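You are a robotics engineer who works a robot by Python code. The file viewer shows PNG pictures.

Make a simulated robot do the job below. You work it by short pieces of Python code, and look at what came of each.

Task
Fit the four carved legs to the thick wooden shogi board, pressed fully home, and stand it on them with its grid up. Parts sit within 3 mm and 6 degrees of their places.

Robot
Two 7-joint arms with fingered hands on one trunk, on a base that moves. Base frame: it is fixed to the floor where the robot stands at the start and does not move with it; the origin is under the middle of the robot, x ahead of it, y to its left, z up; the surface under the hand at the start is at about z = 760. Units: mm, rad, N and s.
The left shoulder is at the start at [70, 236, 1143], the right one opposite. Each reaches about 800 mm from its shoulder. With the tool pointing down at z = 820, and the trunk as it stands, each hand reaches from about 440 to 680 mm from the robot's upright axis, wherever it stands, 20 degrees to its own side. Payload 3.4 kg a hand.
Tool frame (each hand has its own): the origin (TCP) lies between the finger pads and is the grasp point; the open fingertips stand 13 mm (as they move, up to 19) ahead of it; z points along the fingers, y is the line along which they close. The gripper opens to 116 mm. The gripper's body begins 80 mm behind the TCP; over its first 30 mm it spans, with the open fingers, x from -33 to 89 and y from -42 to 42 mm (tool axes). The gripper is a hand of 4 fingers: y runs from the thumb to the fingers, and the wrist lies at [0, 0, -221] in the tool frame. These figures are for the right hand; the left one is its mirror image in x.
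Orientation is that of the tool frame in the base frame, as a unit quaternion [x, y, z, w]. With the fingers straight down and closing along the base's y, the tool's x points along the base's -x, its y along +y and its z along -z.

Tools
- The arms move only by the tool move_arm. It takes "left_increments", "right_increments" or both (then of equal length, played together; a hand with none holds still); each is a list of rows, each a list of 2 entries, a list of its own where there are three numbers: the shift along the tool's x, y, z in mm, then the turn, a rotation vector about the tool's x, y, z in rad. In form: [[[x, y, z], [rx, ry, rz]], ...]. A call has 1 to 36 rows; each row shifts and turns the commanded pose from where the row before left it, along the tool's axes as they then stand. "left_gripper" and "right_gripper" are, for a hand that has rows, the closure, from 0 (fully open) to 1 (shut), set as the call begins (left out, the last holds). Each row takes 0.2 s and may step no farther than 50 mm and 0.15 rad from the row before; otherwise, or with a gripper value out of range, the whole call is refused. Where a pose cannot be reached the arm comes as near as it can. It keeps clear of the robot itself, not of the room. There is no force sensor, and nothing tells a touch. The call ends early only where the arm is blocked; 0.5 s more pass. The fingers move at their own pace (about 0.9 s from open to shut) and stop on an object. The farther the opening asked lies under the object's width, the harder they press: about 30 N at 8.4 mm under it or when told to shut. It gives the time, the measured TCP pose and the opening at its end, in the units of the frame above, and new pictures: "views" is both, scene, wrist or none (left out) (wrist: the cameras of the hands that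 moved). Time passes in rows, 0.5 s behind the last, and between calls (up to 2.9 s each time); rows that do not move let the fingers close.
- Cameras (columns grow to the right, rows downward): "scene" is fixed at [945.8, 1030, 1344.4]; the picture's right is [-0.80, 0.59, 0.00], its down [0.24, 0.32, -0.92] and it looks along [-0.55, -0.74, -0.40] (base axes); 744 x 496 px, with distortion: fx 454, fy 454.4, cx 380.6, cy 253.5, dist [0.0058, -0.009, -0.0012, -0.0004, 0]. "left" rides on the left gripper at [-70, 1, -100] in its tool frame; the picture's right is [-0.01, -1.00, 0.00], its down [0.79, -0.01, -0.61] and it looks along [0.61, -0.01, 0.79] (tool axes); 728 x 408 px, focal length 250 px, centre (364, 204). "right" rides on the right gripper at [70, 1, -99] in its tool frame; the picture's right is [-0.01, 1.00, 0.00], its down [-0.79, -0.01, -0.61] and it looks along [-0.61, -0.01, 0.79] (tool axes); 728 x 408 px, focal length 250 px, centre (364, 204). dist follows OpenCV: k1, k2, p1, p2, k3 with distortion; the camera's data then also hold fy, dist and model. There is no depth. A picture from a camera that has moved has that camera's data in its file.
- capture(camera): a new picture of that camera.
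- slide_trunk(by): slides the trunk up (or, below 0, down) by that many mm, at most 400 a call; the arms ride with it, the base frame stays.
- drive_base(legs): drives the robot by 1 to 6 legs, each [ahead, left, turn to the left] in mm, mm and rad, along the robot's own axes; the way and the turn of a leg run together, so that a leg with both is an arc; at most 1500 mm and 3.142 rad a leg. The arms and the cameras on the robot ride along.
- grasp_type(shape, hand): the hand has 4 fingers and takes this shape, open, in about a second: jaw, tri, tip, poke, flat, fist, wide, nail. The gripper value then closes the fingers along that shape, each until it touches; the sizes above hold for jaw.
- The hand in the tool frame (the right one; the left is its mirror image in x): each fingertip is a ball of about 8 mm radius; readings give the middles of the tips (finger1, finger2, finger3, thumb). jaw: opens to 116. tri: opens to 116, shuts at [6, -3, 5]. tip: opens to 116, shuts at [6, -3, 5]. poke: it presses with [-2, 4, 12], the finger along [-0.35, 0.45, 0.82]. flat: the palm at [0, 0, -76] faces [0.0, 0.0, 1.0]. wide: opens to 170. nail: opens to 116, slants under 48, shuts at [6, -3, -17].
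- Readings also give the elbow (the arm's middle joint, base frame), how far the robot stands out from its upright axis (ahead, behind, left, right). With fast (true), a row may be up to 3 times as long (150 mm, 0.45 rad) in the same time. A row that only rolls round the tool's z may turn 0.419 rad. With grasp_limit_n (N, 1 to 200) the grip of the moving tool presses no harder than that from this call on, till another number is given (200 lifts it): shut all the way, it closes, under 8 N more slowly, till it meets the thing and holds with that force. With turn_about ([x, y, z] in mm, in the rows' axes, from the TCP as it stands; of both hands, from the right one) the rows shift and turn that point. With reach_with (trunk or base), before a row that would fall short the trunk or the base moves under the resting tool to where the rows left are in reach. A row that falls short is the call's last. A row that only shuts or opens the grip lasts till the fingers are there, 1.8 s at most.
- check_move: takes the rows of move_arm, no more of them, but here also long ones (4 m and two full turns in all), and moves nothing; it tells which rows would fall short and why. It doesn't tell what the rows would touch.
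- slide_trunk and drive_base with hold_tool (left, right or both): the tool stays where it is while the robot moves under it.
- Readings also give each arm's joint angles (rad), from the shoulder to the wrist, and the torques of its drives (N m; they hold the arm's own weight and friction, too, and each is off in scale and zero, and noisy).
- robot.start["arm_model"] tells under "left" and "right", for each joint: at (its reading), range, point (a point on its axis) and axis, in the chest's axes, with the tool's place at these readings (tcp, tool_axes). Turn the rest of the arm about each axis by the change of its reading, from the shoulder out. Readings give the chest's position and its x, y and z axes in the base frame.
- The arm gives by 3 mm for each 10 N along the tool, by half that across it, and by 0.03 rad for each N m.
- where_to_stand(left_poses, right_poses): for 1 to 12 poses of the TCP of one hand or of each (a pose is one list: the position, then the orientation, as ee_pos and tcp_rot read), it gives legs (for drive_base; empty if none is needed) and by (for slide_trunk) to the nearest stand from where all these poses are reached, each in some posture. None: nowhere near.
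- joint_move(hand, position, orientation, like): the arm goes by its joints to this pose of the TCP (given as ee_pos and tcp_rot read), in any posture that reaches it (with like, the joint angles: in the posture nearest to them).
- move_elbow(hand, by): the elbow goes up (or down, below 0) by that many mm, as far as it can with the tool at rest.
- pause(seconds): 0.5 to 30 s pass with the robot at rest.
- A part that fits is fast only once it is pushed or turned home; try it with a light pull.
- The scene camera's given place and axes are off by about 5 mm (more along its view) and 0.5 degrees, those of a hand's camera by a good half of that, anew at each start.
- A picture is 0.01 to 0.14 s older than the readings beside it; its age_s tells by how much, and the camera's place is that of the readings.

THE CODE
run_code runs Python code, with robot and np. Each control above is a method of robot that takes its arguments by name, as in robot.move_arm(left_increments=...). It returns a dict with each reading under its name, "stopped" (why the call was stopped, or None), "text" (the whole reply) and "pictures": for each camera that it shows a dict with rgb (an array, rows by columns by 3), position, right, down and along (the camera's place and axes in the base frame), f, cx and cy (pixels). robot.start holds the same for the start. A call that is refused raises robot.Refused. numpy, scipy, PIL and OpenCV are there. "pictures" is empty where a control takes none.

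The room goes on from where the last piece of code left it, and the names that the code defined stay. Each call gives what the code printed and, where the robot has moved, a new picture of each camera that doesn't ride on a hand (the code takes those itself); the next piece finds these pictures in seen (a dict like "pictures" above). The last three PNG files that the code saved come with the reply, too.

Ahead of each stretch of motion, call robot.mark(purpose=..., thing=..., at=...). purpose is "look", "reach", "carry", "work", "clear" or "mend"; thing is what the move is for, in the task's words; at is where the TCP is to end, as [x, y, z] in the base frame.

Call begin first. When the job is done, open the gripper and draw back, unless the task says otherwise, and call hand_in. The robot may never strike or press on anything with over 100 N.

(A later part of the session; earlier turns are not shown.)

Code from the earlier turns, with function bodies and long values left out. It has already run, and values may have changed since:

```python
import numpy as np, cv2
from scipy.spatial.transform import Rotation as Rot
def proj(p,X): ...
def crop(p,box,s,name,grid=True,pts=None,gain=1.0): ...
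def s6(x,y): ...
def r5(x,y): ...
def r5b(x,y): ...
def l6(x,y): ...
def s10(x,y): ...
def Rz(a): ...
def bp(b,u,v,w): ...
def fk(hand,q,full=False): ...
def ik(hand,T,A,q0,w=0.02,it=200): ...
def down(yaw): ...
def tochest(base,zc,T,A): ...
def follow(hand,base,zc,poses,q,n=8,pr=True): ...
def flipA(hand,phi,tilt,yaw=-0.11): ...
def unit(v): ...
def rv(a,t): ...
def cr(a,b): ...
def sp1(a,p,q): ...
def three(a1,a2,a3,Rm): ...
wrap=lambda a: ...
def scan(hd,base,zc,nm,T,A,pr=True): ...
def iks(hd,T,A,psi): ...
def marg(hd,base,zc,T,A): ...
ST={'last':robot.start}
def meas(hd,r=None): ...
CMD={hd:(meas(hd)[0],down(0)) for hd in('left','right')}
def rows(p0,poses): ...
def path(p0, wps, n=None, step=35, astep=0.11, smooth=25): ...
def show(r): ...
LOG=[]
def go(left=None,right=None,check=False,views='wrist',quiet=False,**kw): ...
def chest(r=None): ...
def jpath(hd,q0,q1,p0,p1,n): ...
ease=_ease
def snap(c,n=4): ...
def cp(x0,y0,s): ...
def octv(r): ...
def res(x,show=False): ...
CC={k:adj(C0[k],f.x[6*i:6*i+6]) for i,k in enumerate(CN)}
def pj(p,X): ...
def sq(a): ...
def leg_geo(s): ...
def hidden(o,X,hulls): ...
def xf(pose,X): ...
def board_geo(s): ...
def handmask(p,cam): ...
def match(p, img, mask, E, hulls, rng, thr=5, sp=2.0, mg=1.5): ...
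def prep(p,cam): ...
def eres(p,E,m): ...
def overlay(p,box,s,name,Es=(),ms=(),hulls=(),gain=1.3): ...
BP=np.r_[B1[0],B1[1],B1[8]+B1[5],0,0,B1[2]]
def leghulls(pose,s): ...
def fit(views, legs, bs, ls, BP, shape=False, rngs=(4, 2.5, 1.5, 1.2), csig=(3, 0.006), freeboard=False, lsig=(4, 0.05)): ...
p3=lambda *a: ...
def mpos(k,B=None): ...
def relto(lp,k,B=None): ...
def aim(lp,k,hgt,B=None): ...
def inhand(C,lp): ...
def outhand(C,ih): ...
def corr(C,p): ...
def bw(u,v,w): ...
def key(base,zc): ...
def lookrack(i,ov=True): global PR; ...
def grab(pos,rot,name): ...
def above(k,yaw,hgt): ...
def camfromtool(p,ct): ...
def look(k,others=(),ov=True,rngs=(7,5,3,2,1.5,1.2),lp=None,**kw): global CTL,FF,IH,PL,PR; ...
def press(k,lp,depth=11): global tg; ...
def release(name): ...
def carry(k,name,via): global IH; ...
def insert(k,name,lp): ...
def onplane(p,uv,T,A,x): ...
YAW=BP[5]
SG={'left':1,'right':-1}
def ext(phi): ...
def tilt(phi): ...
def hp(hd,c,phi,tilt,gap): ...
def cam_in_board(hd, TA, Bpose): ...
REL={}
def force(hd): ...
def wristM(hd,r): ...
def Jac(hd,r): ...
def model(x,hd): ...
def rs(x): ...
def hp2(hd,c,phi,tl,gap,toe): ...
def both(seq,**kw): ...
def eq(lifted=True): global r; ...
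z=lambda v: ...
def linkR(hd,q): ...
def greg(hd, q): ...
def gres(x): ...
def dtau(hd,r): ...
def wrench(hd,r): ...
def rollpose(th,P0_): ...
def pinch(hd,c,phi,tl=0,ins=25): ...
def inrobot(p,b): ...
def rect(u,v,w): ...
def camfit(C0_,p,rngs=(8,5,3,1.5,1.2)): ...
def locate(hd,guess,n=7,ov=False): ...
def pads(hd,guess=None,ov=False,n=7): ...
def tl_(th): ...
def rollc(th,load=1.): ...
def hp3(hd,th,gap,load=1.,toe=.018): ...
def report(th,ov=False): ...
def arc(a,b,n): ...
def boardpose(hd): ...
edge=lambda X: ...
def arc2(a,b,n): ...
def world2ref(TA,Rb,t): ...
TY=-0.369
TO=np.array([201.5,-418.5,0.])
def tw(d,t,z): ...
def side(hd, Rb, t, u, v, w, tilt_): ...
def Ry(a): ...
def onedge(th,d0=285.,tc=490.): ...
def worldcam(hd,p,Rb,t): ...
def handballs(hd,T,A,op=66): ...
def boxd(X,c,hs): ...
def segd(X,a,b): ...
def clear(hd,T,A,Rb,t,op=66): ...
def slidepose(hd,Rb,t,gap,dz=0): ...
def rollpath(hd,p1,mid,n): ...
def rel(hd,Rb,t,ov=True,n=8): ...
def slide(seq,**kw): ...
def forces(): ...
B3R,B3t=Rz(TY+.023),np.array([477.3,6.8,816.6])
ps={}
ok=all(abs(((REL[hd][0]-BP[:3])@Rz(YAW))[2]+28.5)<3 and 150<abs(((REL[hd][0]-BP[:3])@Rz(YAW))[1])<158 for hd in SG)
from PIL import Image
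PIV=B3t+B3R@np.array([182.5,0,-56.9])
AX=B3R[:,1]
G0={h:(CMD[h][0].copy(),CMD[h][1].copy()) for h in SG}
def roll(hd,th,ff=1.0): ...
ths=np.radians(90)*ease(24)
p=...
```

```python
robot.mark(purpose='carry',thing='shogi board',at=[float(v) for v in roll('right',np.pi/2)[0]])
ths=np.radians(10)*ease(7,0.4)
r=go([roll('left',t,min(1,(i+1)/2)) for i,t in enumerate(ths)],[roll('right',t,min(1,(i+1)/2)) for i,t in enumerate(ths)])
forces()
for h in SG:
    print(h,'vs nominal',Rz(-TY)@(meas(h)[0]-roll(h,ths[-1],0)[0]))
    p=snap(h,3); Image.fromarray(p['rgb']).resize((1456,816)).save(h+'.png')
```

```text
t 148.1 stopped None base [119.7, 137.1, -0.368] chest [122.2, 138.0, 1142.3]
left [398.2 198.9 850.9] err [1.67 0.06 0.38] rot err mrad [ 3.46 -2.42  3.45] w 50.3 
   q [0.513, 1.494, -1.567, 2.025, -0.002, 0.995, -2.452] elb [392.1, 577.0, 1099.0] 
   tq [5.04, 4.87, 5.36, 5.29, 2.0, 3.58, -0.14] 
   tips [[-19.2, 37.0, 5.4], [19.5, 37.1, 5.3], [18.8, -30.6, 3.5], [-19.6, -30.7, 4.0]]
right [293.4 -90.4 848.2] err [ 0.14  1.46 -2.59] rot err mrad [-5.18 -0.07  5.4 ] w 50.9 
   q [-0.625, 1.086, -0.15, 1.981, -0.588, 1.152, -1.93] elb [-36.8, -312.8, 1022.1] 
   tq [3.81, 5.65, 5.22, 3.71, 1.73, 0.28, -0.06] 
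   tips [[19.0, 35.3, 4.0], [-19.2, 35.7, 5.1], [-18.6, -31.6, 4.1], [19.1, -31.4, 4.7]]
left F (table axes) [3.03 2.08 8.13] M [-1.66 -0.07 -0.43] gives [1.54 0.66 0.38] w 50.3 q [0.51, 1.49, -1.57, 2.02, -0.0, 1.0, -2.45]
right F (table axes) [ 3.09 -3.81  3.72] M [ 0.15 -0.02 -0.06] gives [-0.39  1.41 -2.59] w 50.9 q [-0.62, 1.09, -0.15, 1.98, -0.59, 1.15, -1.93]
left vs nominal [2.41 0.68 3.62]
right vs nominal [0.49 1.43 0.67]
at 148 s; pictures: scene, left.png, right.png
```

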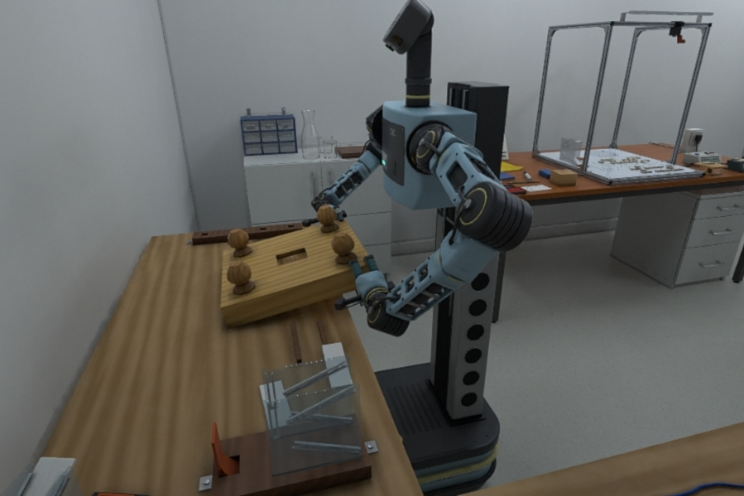

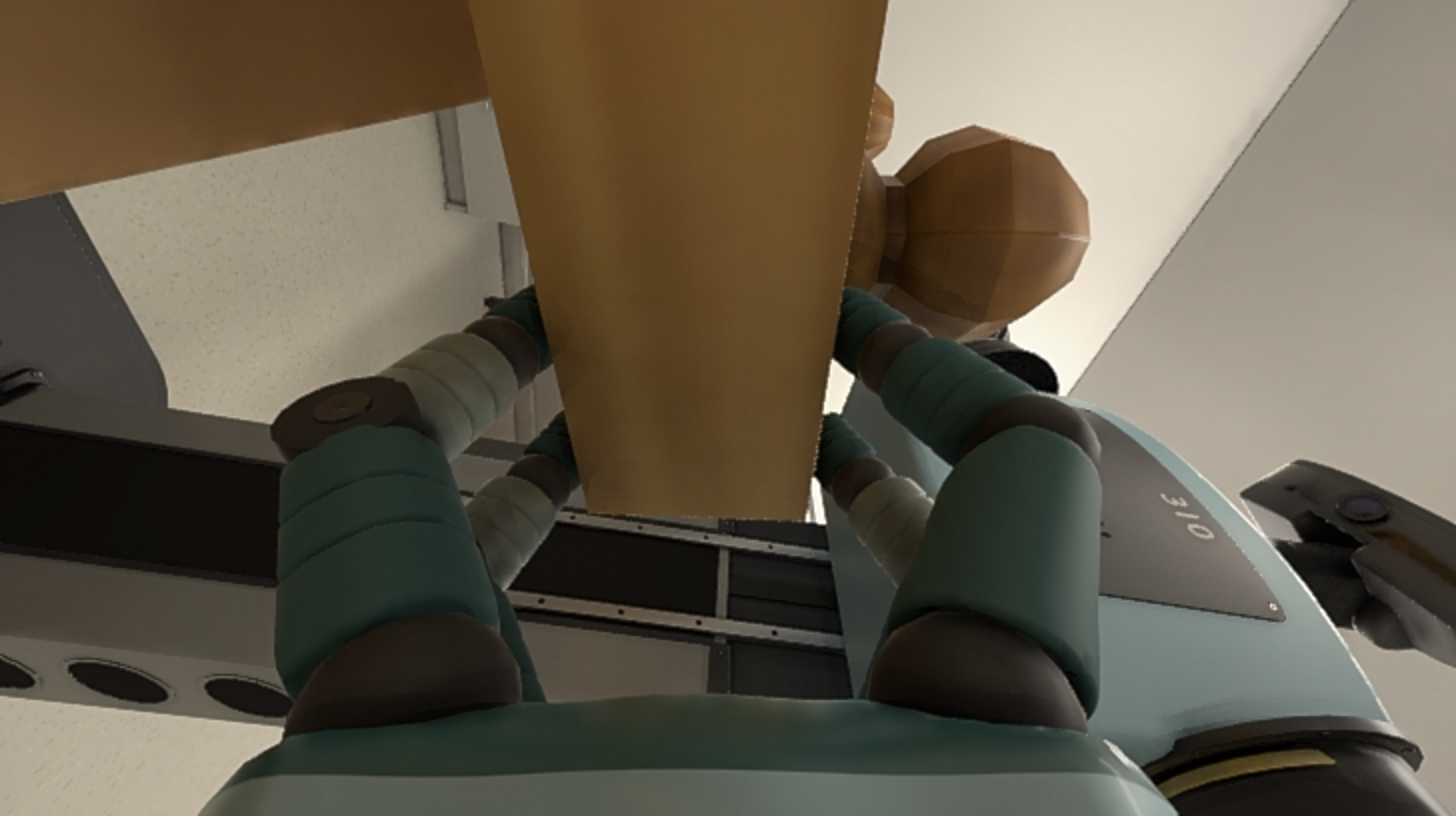

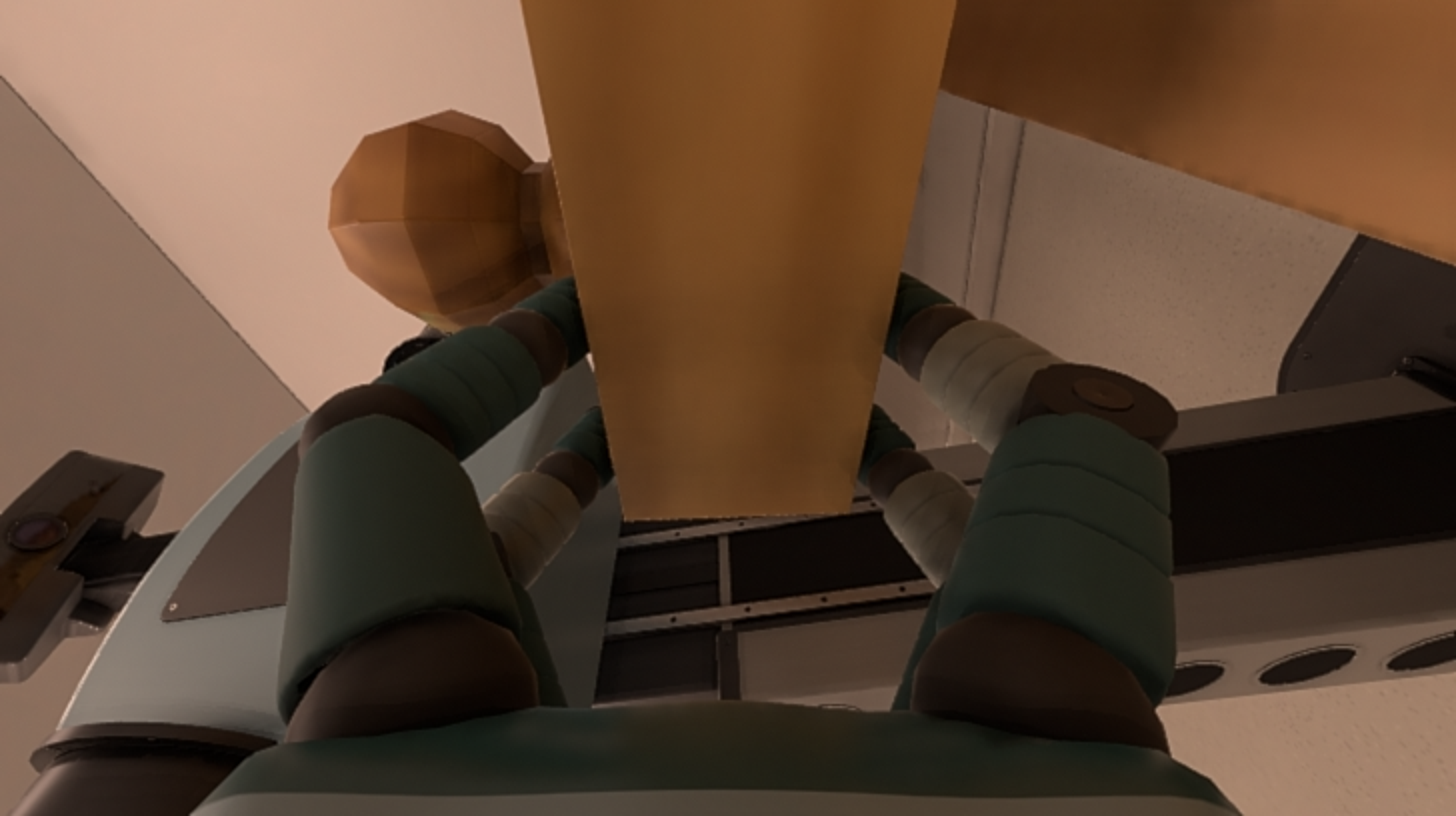

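```python
for h in SG: print(h,[np.round(j['range'],2).tolist() for j in robot.start['arm_model'][h]['joints']] if 'joints' in robot.start['arm_model'][h] else robot.start['arm_model'][h].keys())
base=(119.7,137.1,-0.368)
for h in SG:
    for d in [10,20,30,40,50,60,70,80,90]:
        scan(h,base,1142,f'{h[0]}{d}',*roll(h,np.radians(d)))
```

```text
left dict_keys(['at', 'range', 'point', 'axis', 'slides', 'tcp', 'tool_axes'])
right dict_keys(['at', 'range', 'point', 'axis', 'slides', 'tcp', 'tool_axes'])
l10      psi 25..130 n=22 best 110 marg 0.50 [-0.63  1.33 -0.31  2.02 -0.27  1.03 -2.21] [ 344.05  587.93 1066.51]
l20      psi 20..175 n=31 best 45 marg 0.37 [-0.61  0.43  0.32  2.14 -1.07  1.58 -1.18] [203.07 490.95 925.36]
l30      psi 10..170 n=33 best 35 marg 0.32 [-0.44  0.39  0.36  2.19 -1.08  1.62 -0.78] [234.13 469.13 904.56]
l40      psi 5..160 n=32 best 30 marg 0.35 [-0.22  0.43  0.34  2.16 -1.06  1.6  -0.43] [286.45 457.99 896.84]
l50      psi 0..155 n=32 best 35 marg 0.46 [-0.02  0.59  0.21  2.05 -0.97  1.48 -0.2 ] [347.43 473.13 917.93]
l60      psi -5..155 n=33 best 45 marg 0.64 [ 0.23  0.79 -0.02  1.87 -0.82  1.36 -0.08] [405.89 489.06 960.69]
l70      psi -5..150 n=32 best 95 marg 0.85 [ 1.53  1.21 -1.69  1.63  0.03  1.15 -0.51] [ 472.38  518.74 1133.5 ]
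l80      psi -10..145 n=32 best 90 marg 0.74 [ 1.44  1.   -1.52  1.32 -0.04  1.26 -0.25] [ 504.31  474.19 1120.56]
l90      psi -15..135 n=31 best 90 marg 0.56 [ 1.47  0.74 -1.54  0.88 -0.02  1.44 -0.08] [ 532.75  406.87 1119.58]
r10      psi 20..130 n=23 best 95 marg 0.53 [-0.61  1.15 -0.2   1.98 -0.51  1.12 -1.98] [ -30.7  -321.64 1031.22]
r20      psi 15..175 n=32 best 45 marg 0.41 [-0.55  0.48  0.26  2.1  -1.06  1.57 -1.18] [ -42.47 -194.12  923.58]
r30      psi 10..165 n=32 best 35 marg 0.37 [-0.37  0.43  0.31  2.15 -1.07  1.62 -0.78] [  -4.24 -196.36  904.09]
r40      psi 5..160 n=32 best 35 marg 0.40 [-0.18  0.52  0.25  2.11 -1.01  1.55 -0.47] [  33.23 -234.48  908.42]
r50      psi 0..155 n=32 best 40 marg 0.52 [ 0.04  0.67  0.1   2.   -0.91  1.44 -0.26] [  71.28 -281.21  932.44]
r60      psi -5..150 n=32 best 55 marg 0.70 [ 0.36  0.92 -0.24  1.81 -0.68  1.29 -0.2 ] [ 102.84 -335.84  991.73]
r70      psi -5..150 n=32 best 95 marg 0.82 [ 1.52  1.13 -1.68  1.57  0.03  1.19 -0.51] [ 147.1  -376.45 1132.58]
r80      psi -10..140 n=31 best 90 marg 0.70 [ 1.44  0.92 -1.53  1.24 -0.04  1.31 -0.26] [ 201.38 -360.03 1120.25]
r90      psi -20..135 n=32 best 90 marg 0.50 [ 1.47  0.62 -1.54  0.74 -0.02  1.51 -0.08] [ 270.88 -318.99 1119.23]
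at 148 s; pictures: none, as the robot has not moved
```

```python
for r in LOG[-14:]:
    print(r.get('t'),r['stopped'],np.round(r['left_joint angles'],2),np.round(r['right_joint angles'],2),r['left_elbow'])
for h in SG: print(h,np.round(robot.start['arm_model'][h]['range'],2).tolist()); print(np.round(robot.start['arm_model'][h]['axis'],2).tolist(),robot.start['arm_model'][h]['at'])
for d in [0,10,20,30,40,50,60]:
    T1,A1=tochest(base,1142,*roll('left',np.radians(d)))
    print('--',d)
    for ps in [60,75,90,100,105,110,115,120,130]:
        b=iks('left',T1,A1,np.radians(ps))
        if b: print(ps,'%.2f'%b[0],b[1],Rz(base[2])@b[2]+[base[0],base[1],1142])
```

```text
103.4 stopped in row 13 (right hand): the arm was blocked; the commanded pose is now the measured one [ 1.04  1.03 -1.76  1.6  -0.21  0.85  2.58] [ 0.76  1.22 -1.42  1.55 -0.32  1.05  2.6 ] [498.2, 515.1, 1054.1]
104.8 None [ 1.    1.05 -1.73  1.56 -0.17  0.94  2.52] [ 0.72  1.21 -1.41  1.48 -0.26  1.14  2.53] [489.3, 518.7, 1052.2]
109.5 None [ 1.07  0.59 -1.67  0.63 -0.14  1.4   2.6 ] [ 0.98  0.6  -1.4   0.65 -0.37  1.41  2.68] [490.0, 387.1, 1023.0]
111.7 None [ 1.09  0.61 -1.68  0.75 -0.16  1.3   2.63] [ 0.99  0.61 -1.41  0.71 -0.39  1.34  2.7 ] [486.1, 391.9, 1031.3]
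114.0 None [ 1.13  0.82 -1.64  1.1  -0.19  1.13  2.56] [ 0.98  0.81 -1.37  1.06 -0.39  1.19  2.65] [467.7, 441.3, 1051.4]
118.0 None [ 1.01  1.18 -1.44  1.62 -0.09  1.08  2.07] [ 0.79  1.15 -1.14  1.6  -0.21  1.13  2.15] [404.7, 511.1, 1077.4]
120.2 stopped in row 9 (left hand): the arm was blocked; the commanded pose is now the measured one [ 0.95  1.28 -1.37  1.75 -0.05  1.16  1.84] [ 0.71  1.25 -1.07  1.71 -0.14  1.21  1.92] [379.7, 527.4, 1083.7]
132.3 None [ 0.54  1.48 -1.34  1.88  0.06  0.86 -2.39] [ 0.57  0.63 -0.6   1.11 -0.95  1.65 -1.74] [399.0, 570.1, 1098.9]
134.3 None [ 0.66  1.46 -1.42  1.95  0.    0.74 -2.31] [ 0.55  0.64 -0.61  1.22 -1.    1.57 -1.68] [405.9, 569.5, 1098.1]
139.8 None [ 0.59  1.6  -1.45  2.15 -0.22  0.81 -2.31] [-0.74  1.25  0.04  2.13 -0.65  0.94 -1.95] [387.0, 584.2, 1123.3]
142.7 None [ 0.41  1.37 -1.56  1.74  0.    1.16 -2.73] [-0.56  0.97 -0.22  1.72 -0.65  1.32 -2.22] [397.8, 564.7, 1064.8]
144.4 None [ 0.44  1.32 -1.61  1.82  0.03  1.04 -2.75] [-0.53  0.92 -0.27  1.78 -0.7   1.24 -2.18] [401.1, 558.4, 1058.2]
146.1 None [ 0.44  1.32 -1.61  1.81  0.03  1.04 -2.75] [-0.53  0.93 -0.27  1.78 -0.7   1.24 -2.18] [401.6, 559.5, 1057.0]
148.1 None [ 0.51  1.49 -1.57  2.02 -0.    1.   -2.45] [-0.62  1.09 -0.15  1.98 -0.59  1.15 -1.93] [392.1, 577.0, 1099.0]
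left [[-1.15, 2.97], [-0.4, 2.57], [-2.57, 2.57], [0.03, 2.51], [-2.86, 2.86], [-2.01, 2.01], [-3.0, 3.0]]
[[0.0, -1.0, 0.0], [-0.13, 0.0, 0.99], [-0.99, -0.09, -0.13], [0.15, -0.32, -0.93], [-0.12, 0.93, -0.34], [0.99, 0.13, 0.0], [-0.0, 0.0, 1.0]] [1.69698, 0.09425, -1.24075, 1.49487, -1.46608, 1.91847, -0.1309]
right [[-1.15, 2.97], [-0.4, 2.57], [-2.57, 2.57], [0.03, 2.51], [-2.86, 2.86], [-2.01, 2.01], [-3.0, 3.0]]
[[0.0, -1.0, 0.0], [-0.9, -0.0, -0.44], [-0.31, -0.7, 0.64], [-0.02, 0.68, 0.73], [0.96, 0.22, -0.17], [-0.22, 0.98, -0.0], [0.0, -0.0, -1.0]] [0.45431, 2.36579, -0.30613, 2.17102, -0.84003, 1.39591, 1.79647]
-- 0
60 0.50 [-0.65  0.51  0.11  1.82 -1.08  1.51 -1.94] [204.47 504.5  935.39]
75 0.49 [-0.66  0.72 -0.03  1.82 -0.89  1.34 -2.05] [236.96 539.84 961.67]
90 0.53 [-0.62  0.94 -0.21  1.82 -0.67  1.2  -2.2 ] [277.46 563.5  989.87]
100 0.61 [-0.54  1.08 -0.38  1.82 -0.51  1.13 -2.32] [ 307.57  571.95 1008.79]
105 0.62 [-0.48  1.14 -0.49  1.82 -0.43  1.1  -2.38] [ 323.21  573.86 1018.07]
110 0.55 [-0.38  1.2  -0.63  1.82 -0.34  1.08 -2.45] [ 339.09  574.22 1027.13]
115 0.48 [-0.24  1.26 -0.81  1.82 -0.24  1.06 -2.53] [ 355.09  573.01 1035.91]
120 0.40 [-0.03  1.3  -1.05  1.82 -0.15  1.04 -2.6 ] [ 371.08  570.24 1044.35]
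130 0.25 [ 0.53  1.33 -1.7   1.82  0.04  1.04 -2.75] [ 402.57  560.12 1059.9 ]
-- 10
60 0.45 [-0.71  0.57  0.19  2.02 -1.01  1.46 -1.62] [205.97 521.53 950.17]
75 0.40 [-0.75  0.8   0.09  2.02 -0.83  1.29 -1.75] [239.56 557.46 983.49]
90 0.39 [-0.76  1.03 -0.02  2.02 -0.62  1.15 -1.92] [ 281.14  580.33 1019.25]
100 0.42 [-0.74  1.18 -0.13  2.02 -0.45  1.08 -2.06] [ 311.91  587.5  1043.25]
105 0.45 [-0.7   1.26 -0.2   2.02 -0.36  1.05 -2.13] [ 327.87  588.57 1055.01]
110 0.50 [-0.63  1.33 -0.31  2.02 -0.27  1.03 -2.21] [ 344.05  587.93 1066.51]
115 0.50 [-0.48  1.4  -0.5   2.02 -0.18  1.01 -2.29] [ 360.32  585.61 1077.65]
120 0.50 [-0.11  1.46 -0.91  2.02 -0.08  1.   -2.37] [ 376.57  581.61 1088.34]
130 0.14 [ 1.33  1.44 -2.42  2.02  0.11  1.01 -2.54] [ 408.48  568.73 1108.07]
-- 20
60 0.37 [-0.69  0.66  0.25  2.14 -0.92  1.39 -1.3 ] [225.81 536.84 960.57]
75 0.37 [-0.76  0.89  0.2   2.14 -0.74  1.23 -1.46] [ 257.89  570.8  1001.58]
90 0.31 [-0.85  1.13  0.16  2.14 -0.52  1.1  -1.65] [ 297.12  590.5  1045.59]
100 0.23 [-0.92  1.29  0.16  2.14 -0.35  1.04 -1.8 ] [ 325.94  595.01 1075.12]
105 0.18 [-0.97  1.37  0.18  2.14 -0.26  1.02 -1.88] [ 340.83  594.6  1089.6 ]
110 0.08 [-1.07  1.44  0.24  2.14 -0.16  1.   -1.96] [ 355.88  592.43 1103.74]
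115 -0.03 [ 1.72  1.62 -2.59  2.14 -0.07  1.   -2.05] [ 370.99  588.49 1117.45]
120 0.37 [-0.24  1.61 -0.67  2.14  0.02  0.99 -2.14] [ 386.03  582.83 1130.6 ]
130 0.36 [-0.8   1.77 -0.18  2.14  0.21  1.01 -2.31] [ 415.48  566.51 1154.88]
-- 30
60 0.32 [-0.59  0.77  0.28  2.19 -0.82  1.32 -0.99] [262.4  547.5  968.04]
75 0.32 [-0.69  1.01  0.26  2.19 -0.62  1.17 -1.17] [ 289.87  578.07 1016.01]
90 0.31 [-0.85  1.24  0.3   2.19 -0.39  1.07 -1.38] [ 323.03  593.56 1067.49]
100 0.06 [-1.09  1.39  0.47  2.19 -0.22  1.02 -1.55] [ 347.2   594.95 1102.03]
105 0.18 [ 1.73  1.68 -2.39  2.19 -0.12  1.01 -1.63] [ 359.63  592.93 1118.97]
110 0.32 [ 0.94  1.65 -1.63  2.19 -0.03  1.   -1.72] [ 372.16  589.11 1135.51]
115 0.32 [ 0.08  1.68 -0.81  2.19  0.06  1.   -1.81] [ 384.71  583.52 1151.54]
120 0.32 [-0.27  1.74 -0.49  2.19  0.16  1.01 -1.89] [ 397.17  576.21 1166.94]
130 0.32 [-0.53  1.89 -0.31  2.19  0.33  1.05 -2.06] [ 421.45  556.65 1195.34]
-- 40
60 0.35 [-0.39  0.89  0.23  2.16 -0.73  1.26 -0.7 ] [310.84 549.94 976.32]
75 0.35 [-0.49  1.12  0.21  2.16 -0.52  1.13 -0.89] [ 331.62  577.03 1028.69]
90 0.35 [-0.67  1.36  0.27  2.16 -0.27  1.05 -1.12] [ 356.37  588.75 1084.88]
100 0.20 [ 1.89  1.64 -2.36  2.16 -0.09  1.02 -1.29] [ 374.24  587.6  1122.59]
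105 0.35 [ 0.51  1.63 -1.02  2.16  0.01  1.02 -1.38] [ 383.39  584.32 1141.08]
110 0.35 [-0.1   1.69 -0.44  2.16  0.1   1.02 -1.46] [ 392.59  579.27 1159.15]
115 0.35 [-0.29  1.76 -0.29  2.16  0.19  1.03 -1.55] [ 401.77  572.49 1176.65]
120 0.35 [-0.38  1.84 -0.24  2.16  0.28  1.05 -1.63] [ 410.85  564.02 1193.45]
130 0.35 [-0.48  2.   -0.21  2.16  0.45  1.1  -1.79] [ 428.47  542.33 1224.45]
-- 50
60 0.46 [-0.1   0.98  0.07  2.05 -0.66  1.23 -0.45] [363.41 541.95 988.38]
75 0.46 [-0.1   1.21 -0.05  2.05 -0.43  1.11 -0.65] [ 377.61  566.12 1041.62]
90 0.46 [ 0.08  1.44 -0.35  2.05 -0.17  1.05 -0.88] [ 394.12  575.26 1098.75]
100 0.34 [ 1.89  1.51 -2.23  2.05  0.01  1.04 -1.04] [ 405.87  572.64 1137.08]
105 0.41 [-0.75  1.7   0.37  2.05  0.11  1.04 -1.12] [ 411.83  568.73 1155.88]
110 0.46 [-0.61  1.77  0.2   2.05  0.2   1.06 -1.21] [ 417.79  563.12 1174.25]
115 0.46 [-0.56  1.85  0.11  2.05  0.29  1.07 -1.28] [ 423.7   555.85 1192.04]
120 0.46 [-0.54  1.92  0.05  2.05  0.37  1.1  -1.36] [ 429.52  546.98 1209.12]
130 0.46 [-0.54  2.08 -0.03  2.05  0.54  1.16 -1.5 ] [ 440.71  524.72 1240.64]
-- 60
60 0.64 [ 0.27  1.01 -0.19  1.87 -0.61  1.23 -0.24] [ 413.49  523.29 1004.31]
75 0.64 [ 0.43  1.22 -0.48  1.87 -0.37  1.13 -0.43] [ 422.74  544.91 1055.1 ]
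90 0.64 [ 1.05  1.37 -1.22  1.87 -0.1   1.09 -0.65] [ 432.99  552.43 1109.6 ]
100 0.54 [ 1.78  1.36 -2.03  1.87  0.08  1.09 -0.8 ] [ 440.04  549.33 1146.17]
105 0.23 [ 2.04  1.32 -2.33  1.87  0.17  1.09 -0.88] [ 443.55  545.35 1164.1 ]
110 0.22 [-0.93  1.88  0.6   1.87  0.26  1.11 -0.95] [ 447.01  539.8  1181.62]
115 0.33 [-0.82  1.94  0.45  1.87  0.35  1.13 -1.02] [ 450.4   532.71 1198.6 ]
120 0.40 [-0.75  2.01  0.33  1.87  0.43  1.15 -1.09] [ 453.7   524.14 1214.89]
130 0.41 [-0.67  2.15  0.17  1.87  0.59  1.22 -1.22] [ 459.89  502.83 1244.96]
at 148 s; pictures: none, as the robot has not moved
```

```python
ths=np.radians(10+60*ease(22,0.2))
r=go([roll('left',t,0.6) for t in ths],[roll('right',t,0.8) for t in ths])
forces()
for h in SG:
    print(h,'vs nominal',Rz(-TY)@(meas(h)[0]-roll(h,ths[-1],0)[0]))
    p=snap(h,3); Image.fromarray(p['rgb']).resize((1456,816)).save(h+'.png')
```

```text
t 153.1 stopped None base [119.7, 137.1, -0.368] chest [125.0, 138.8, 1139.6]
left [ 623.   119.9 1086.4] err [2.97 1.63 1.8 ] rot err mrad [-2.1   1.51  0.51] w 50.5 
   q [1.121, 1.211, -1.169, 1.662, -0.164, 1.161, -0.356] elb [466.4, 523.7, 1097.7] 
   tq [14.49, 2.73, 12.14, 1.7, 4.21, -0.15, -0.26] 
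   tips [[-19.2, 37.0, 5.4], [19.5, 37.1, 5.3], [18.8, -30.6, 3.5], [-18.7, -29.6, 3.1]]
right [ 519.7 -169.2 1083.3] err [ 3.29  3.11 -0.23] rot err mrad [0.08 5.38 3.08] w 50.9 
   q [0.75, 0.951, -0.609, 1.597, -0.531, 1.271, -0.101] elb [148.6, -354.9, 1030.3] 
   tq [10.89, 5.56, 6.17, 1.1, 0.65, -0.27, -0.18] 
   tips [[19.0, 35.3, 4.0], [-19.2, 35.7, 5.1], [-18.6, -31.6, 4.1], [19.1, -31.4, 4.7]]
left F (table axes) [-3.29 -0.09 14.18] M [-0.52 -0.2   0.91] gives [2.18 2.59 1.8 ] w 50.5 q [1.12, 1.21, -1.17, 1.66, -0.16, 1.16, -0.36]
right F (table axes) [ 2.6  -4.03 -0.61] M [ 0.09 -0.15  0.42] gives [ 1.95  4.09 -0.23] w 50.9 q [0.75, 0.95, -0.61, 1.6, -0.53, 1.27, -0.1]
left vs nominal [2.55 2.6  1.9 ]
right vs nominal [ 2.45  4.1  -0.1 ]
at 153 s; pictures: scene, left.png, right.png
```

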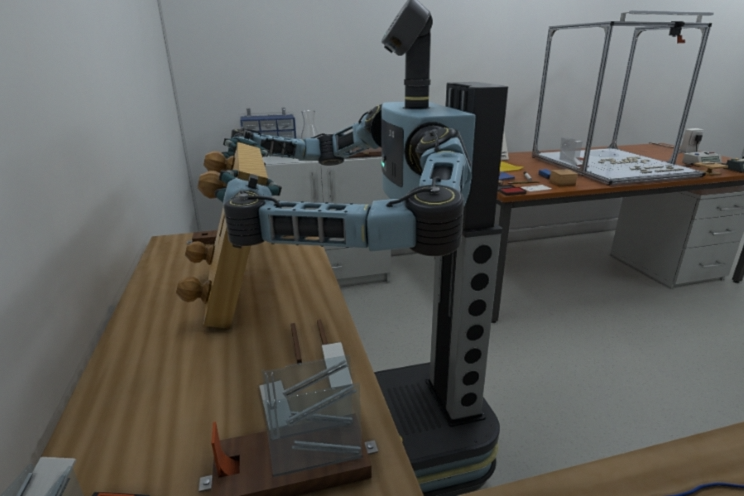

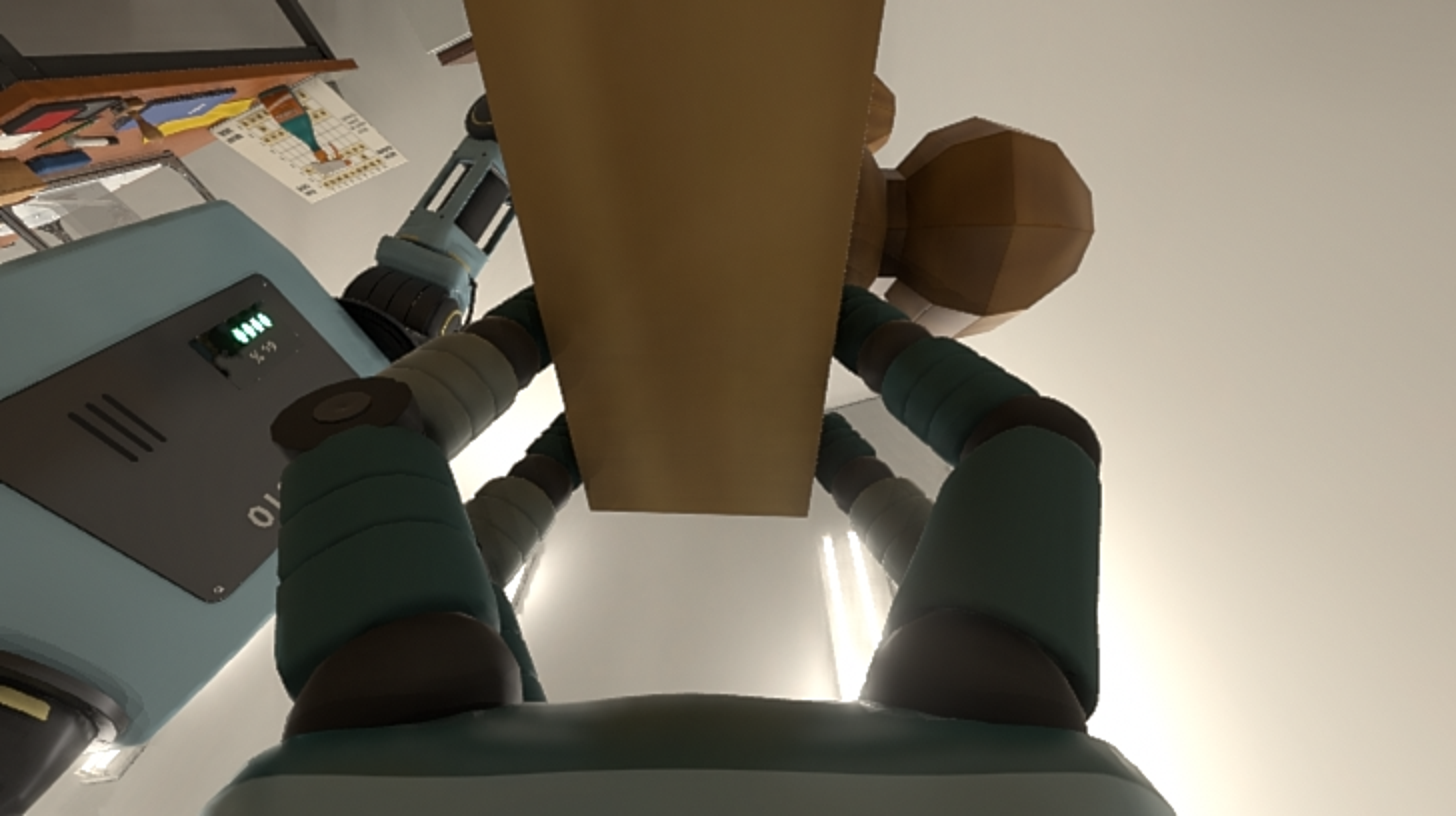

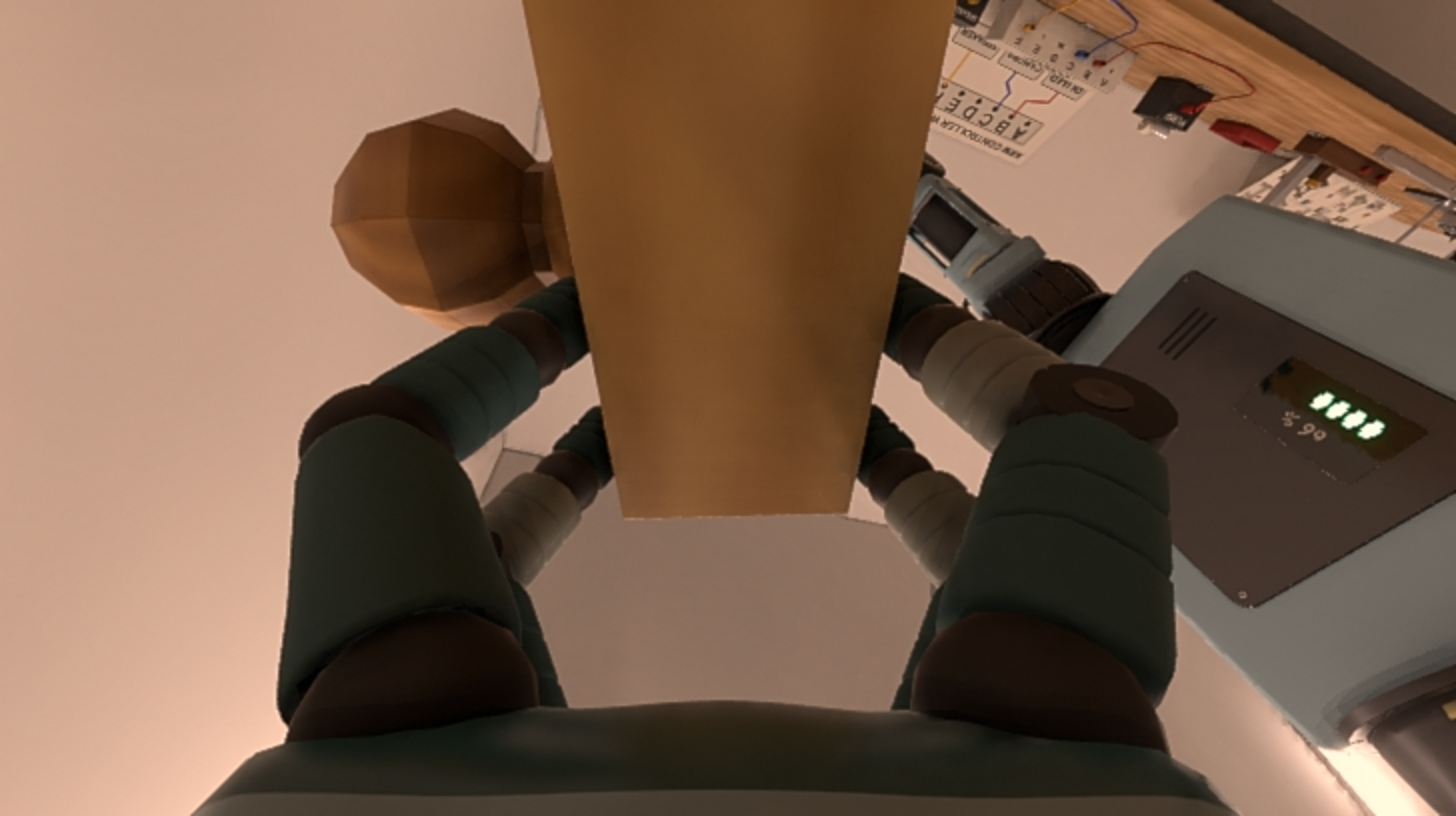

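```python
s=ease(11,0.3); ths=np.radians(70+20*s)
def rl(h,t,k):
    T,A=roll(h,t,0.7); return T+Rz(TY)@np.array([-2.5*k,-1.0*k,0]),A
r=go([rl('left',t,k) for t,k in zip(ths,s)],[rl('right',t,k) for t,k in zip(ths,s)])
forces()
for h in SG:
    print(h,'vs nominal',Rz(-TY)@(meas(h)[0]-roll(h,ths[-1],0)[0]))
    p=snap(h,3); Image.fromarray(p['rgb']).resize((1456,816)).save(h+'.png')
print(CC['S'].keys() if hasattr(CC['S'],'keys') else type(CC['S']))
ps=snap('scene',6)
R90=Rot.from_rotvec(AX*np.pi/2).as_matrix(); B4R=R90@B3R; B4t=PIV+R90@(B3t-PIV)
cor=np.array([[a*182.5,b*167.1,c] for a in(-1,1) for b in(-1,1) for c in(0,-56.9)]+[[a*126.5,b*110.4,70.4] for a in(-1,1) for b in(-1,1)])
crop(ps,(140,110,330,350),5,'s.png',pts=proj(CC['S'],cor@B4R.T+B4t),gain=1.5)
```

```text
t 156.0 stopped None base [119.7, 137.1, -0.368] chest [126.6, 139.2, 1140.6]
left [ 728.8   81.8 1095. ] err [2.79 2.74 0.5 ] rot err mrad [ 0.79 -1.17  5.82] w 50.3 
   q [1.319, 0.782, -1.232, 0.981, -0.244, 1.41, 0.028] elb [528.6, 420.5, 1096.5] 
   tq [18.16, 1.67, 10.04, 1.35, 3.97, -0.06, -0.12] 
   tips [[-19.2, 36.4, 4.7], [18.9, 36.2, 5.2], [19.2, -30.4, 4.1], [-18.8, -31.7, 4.4]]
right [ 624.6 -208.  1092.9] err [ 2.75  3.32 -0.24] rot err mrad [-3.64  2.6   3.72] w 50.9 
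   q [1.175, 0.569, -0.792, 0.838, -0.627, 1.548, 0.15] elb [269.4, -315.3, 1065.4] 
   tq [15.2, 4.7, 5.43, 1.58, 1.05, -0.33, -0.03] 
   tips [[19.0, 35.3, 4.0], [-19.2, 35.7, 5.1], [-18.6, -31.6, 4.1], [19.1, -31.4, 4.7]]
left F (table axes) [-0.55  1.54 10.14] M [-0.78 -0.07  0.08] gives [1.62 3.56 0.5 ] w 50.3 q [1.32, 0.78, -1.23, 0.98, -0.24, 1.41, 0.03]
right F (table axes) [-0.17 -6.2   0.27] M [ 0.2  -0.02 -0.31] gives [ 1.36  4.09 -0.24] w 50.9 q [1.18, 0.57, -0.79, 0.84, -0.63, 1.55, 0.15]
left vs nominal [-1.3   2.55  0.53]
right vs nominal [-1.55  3.08 -0.21]
dict_keys(['position', 'right', 'down', 'along', 'f', 'cx', 'cy', 'fy', 'dist', 'model', 'age_s', 'rgb'])
at 156 s; pictures: scene, left.png, right.png, s.png
```

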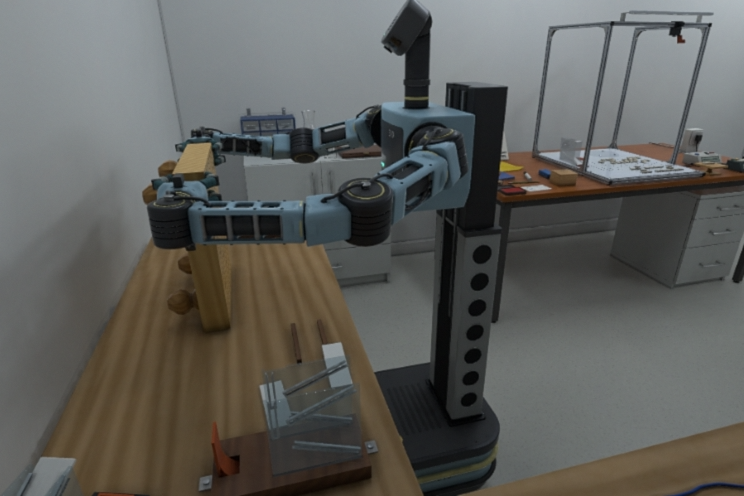

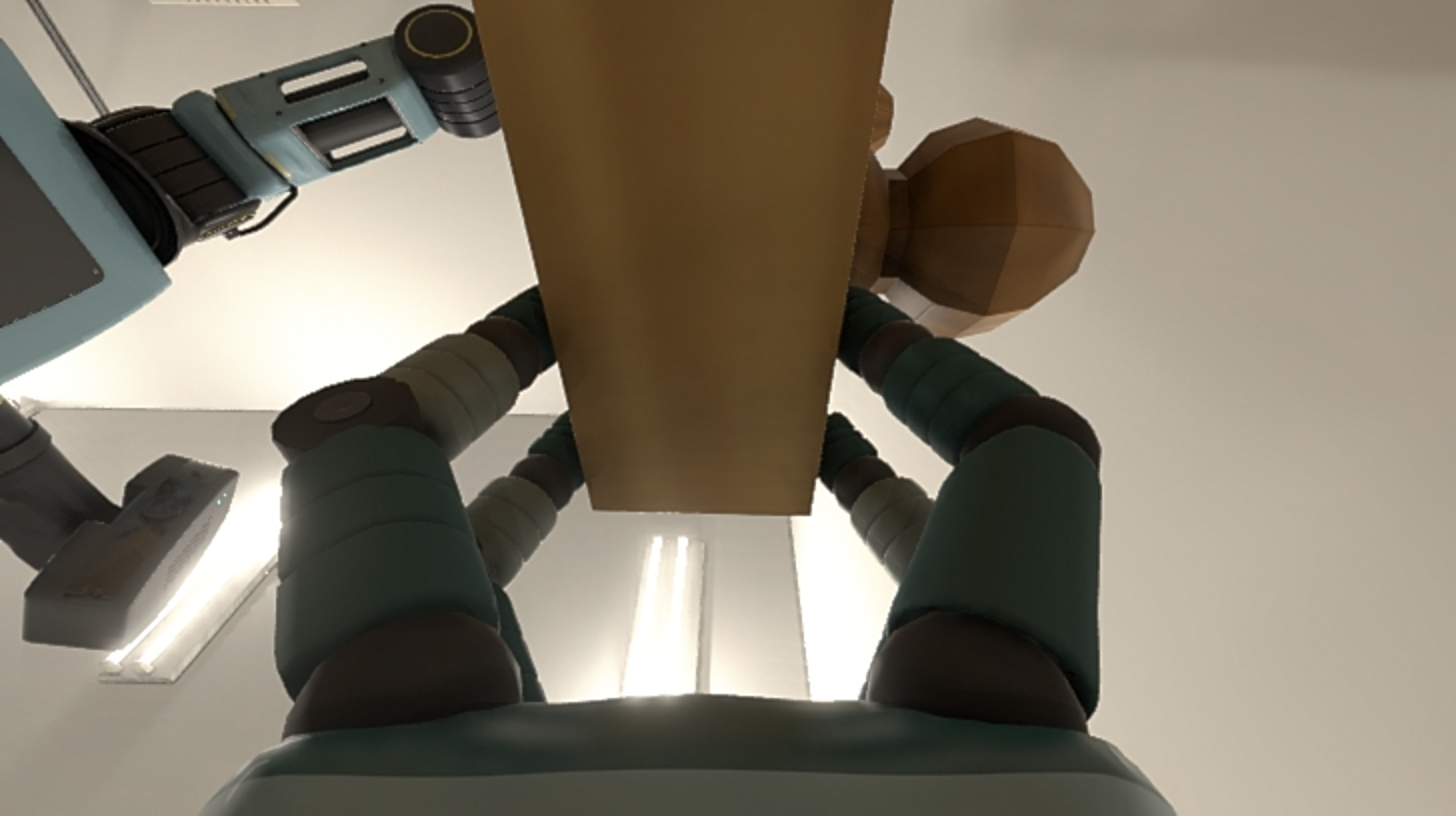

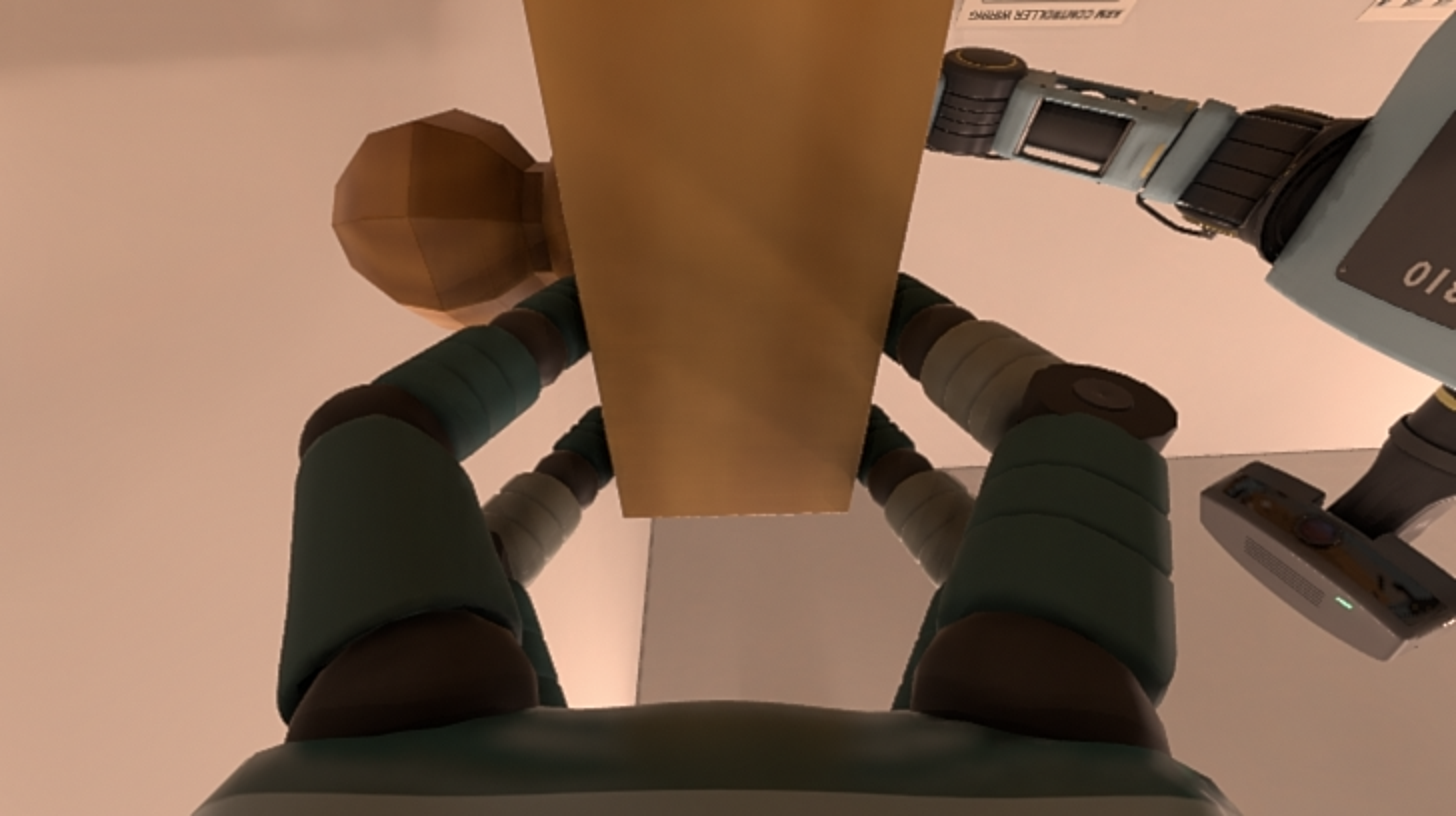

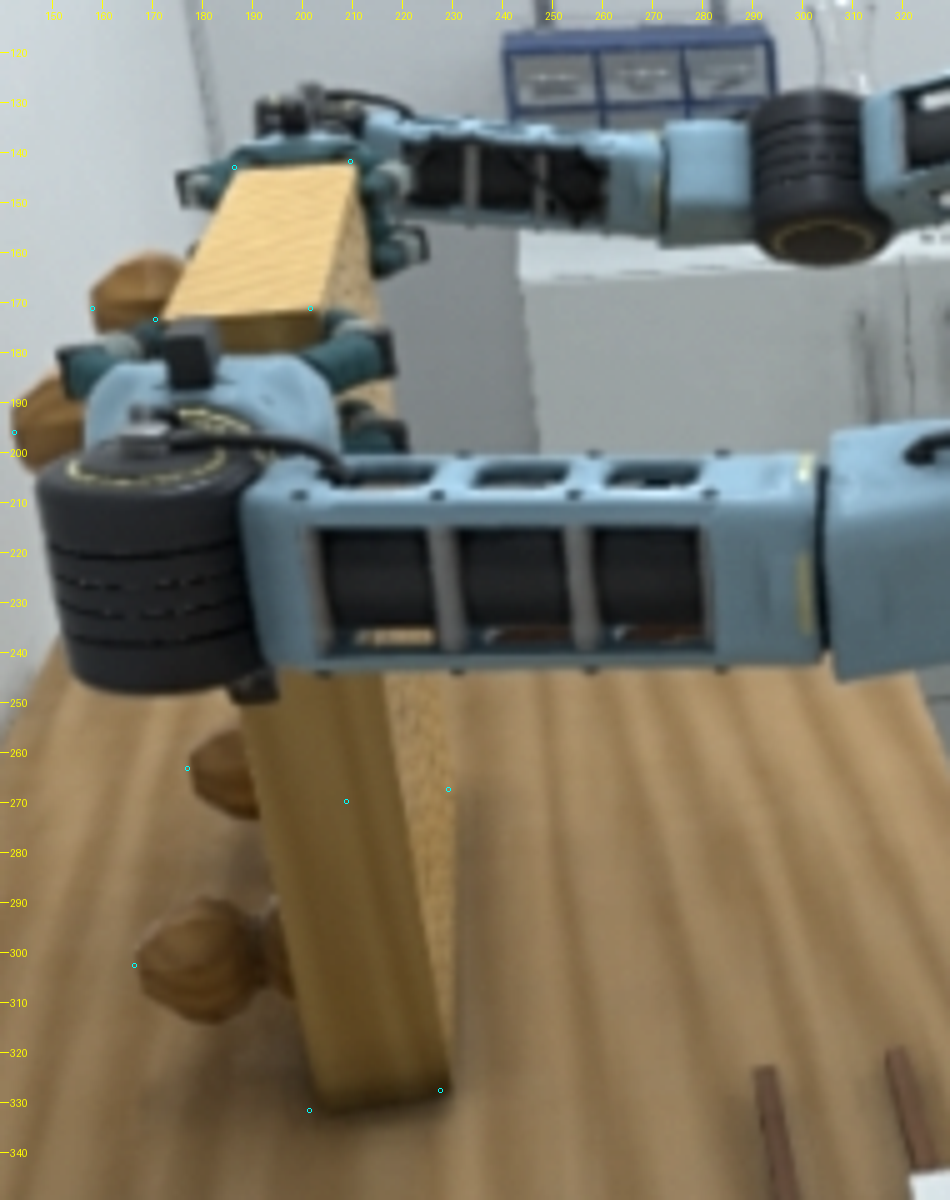

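```python
mid={}
for h in SG:
    T,A=meas(h); tips=np.array(ST['last'][h+'_fingertips'])@A.T+T; mid[h]=tips.mean(0); print(h,'tips in nominal board',((tips-B4t)@B4R).round(1).tolist(),'tcp',(T-B4t)@B4R)
v_=mid['left']-mid['right']; yaw4=np.arctan2(v_[1],v_[0])-np.pi/2; print('yaw-TY',yaw4-TY)
B5R=Rz(yaw4)@Ry(np.pi/2); c=(mid['left']+mid['right'])/2; B5t=c+B5R@np.array([0,0,28.45]); B5t[2]=759.8+182.5
print(B5t,B4t,Rz(-TY)@(B5t-TO))
for h in SG:
    try: rel(h,B5R,B5t)
    except Exception as e: print(e)
for h in SG:
    for (u,v,tl,op) in [(-152,153,.035,57),(-152,153,.035,76),(-150,160,.035,76),(-126,160,.02,76),(-100,160,0,76),(-70,158,0,76),(-35,150,0,76),(0,142,0,76),(0,135,0,76),(0,142,-.07,76),(0,142,-.14,76)]:
        print(h,u,v,tl,op,clear(h,*side(h,B5R,B5t,u,v,-28.5,tl),B5R,B5t,op))
```

```text
left tips in nominal board [[-133.6, 152.2, -64.7], [-171.7, 151.7, -64.6], [-172.0, 150.8, 2.0], [-134.0, 150.5, 3.3]] tcp [-152.8   155.85  -28.24]
right tips in nominal board [[-131.7, -149.6, -63.4], [-169.9, -148.3, -63.8], [-169.2, -146.7, 3.5], [-131.5, -146.3, 3.2]] tcp [-150.7  -152.12  -27.98]
yaw-TY 0.025820808949259533
[701.15 -71.9  942.3 ] [702.51 -74.39 942.2 ] [341.   503.49 942.3 ]
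left score 175 tcp on board [-151.5   152.93  -27.43] tips [-132.24  149.32  -63.93 -170.34  148.92  -63.81 -170.78  147.92    2.78 -132.78  147.48    4.15]
    board [703.1 -70.8 942.9] table frame [342.5 505.2 942.9] [0.001 0.001 0.004]
right score 115 tcp on board [-152.22 -153.34  -25.74] tips [-132.89 -150.48  -60.97 -171.07 -149.02  -61.73 -171.04 -148.22    5.58 -133.33 -147.99    5.68]
    board [698.1 -70.3 941.3] table frame [337.6 503.8 941.3] [-0.009  0.01   0.005]
left -152 153 0.035 57 [ 18.16   3.02 235.3  278.4  192.49 595.65]
left -152 153 0.035 76 [ 25.66  -0.6  235.3  278.4  192.49 595.5 ]
left -150 160 0.035 76 [ 29.14   5.83 233.3  276.67 186.3  600.67]
left -126 160 0.02 76 [ 29.25  10.44 209.3  256.26 169.02 589.79]
left -100 160 0 76 [ 29.4    8.84 183.3  234.57 151.95 577.25]
left -70 158 0 76 [ 28.43  20.2  153.3  212.5  136.58 563.68]
left -35 150 0 76 [ 24.12  43.66 118.3  189.28 129.07 544.12]
left 0 142 0 76 [ 20.11  74.02  83.3  169.55 128.81 526.25]
left 0 135 0 76 [ 16.31  72.55  83.3  169.69 135.75 519.5 ]
left 0 142 -0.07 76 [ 19.78  75.43  83.3  162.85 129.74 521.15]
left 0 142 -0.14 76 [ 19.41  77.05  83.3  156.28 131.74 516.12]
right -152 153 0.035 57 [ 18.16   3.02 235.3  468.41 688.76 240.45]
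right -152 153 0.035 76 [ 25.66  -0.6  235.3  464.77 687.63 240.45]
right -150 160 0.035 76 [ 29.14   5.83 233.3  468.66 694.01 235.61]
right -126 160 0.02 76 [ 29.25  10.44 209.3  452.83 690.29 214.06]
right -100 160 0 76 [ 29.4    8.84 183.3  436.27 687.44 191.32]
right -70 158 0 76 [ 28.43  20.2  153.3  418.11 681.64 167.36]
right -35 150 0 76 [ 24.12  43.66 118.3  393.85 670.82 145.98]
right 0 142 0 76 [ 20.11  74.02  83.3  371.4  661.75 116.29]
right 0 135 0 76 [ 16.31  72.55  83.3  365.28 654.75 117.22]
right 0 142 -0.07 76 [ 19.78  75.43  83.3  366.89 660.36 116.31]
right 0 142 -0.14 76 [ 19.41  77.05  83.3  362.54 655.08 116.45]
at 156 s; pictures: l.png, r.png
```

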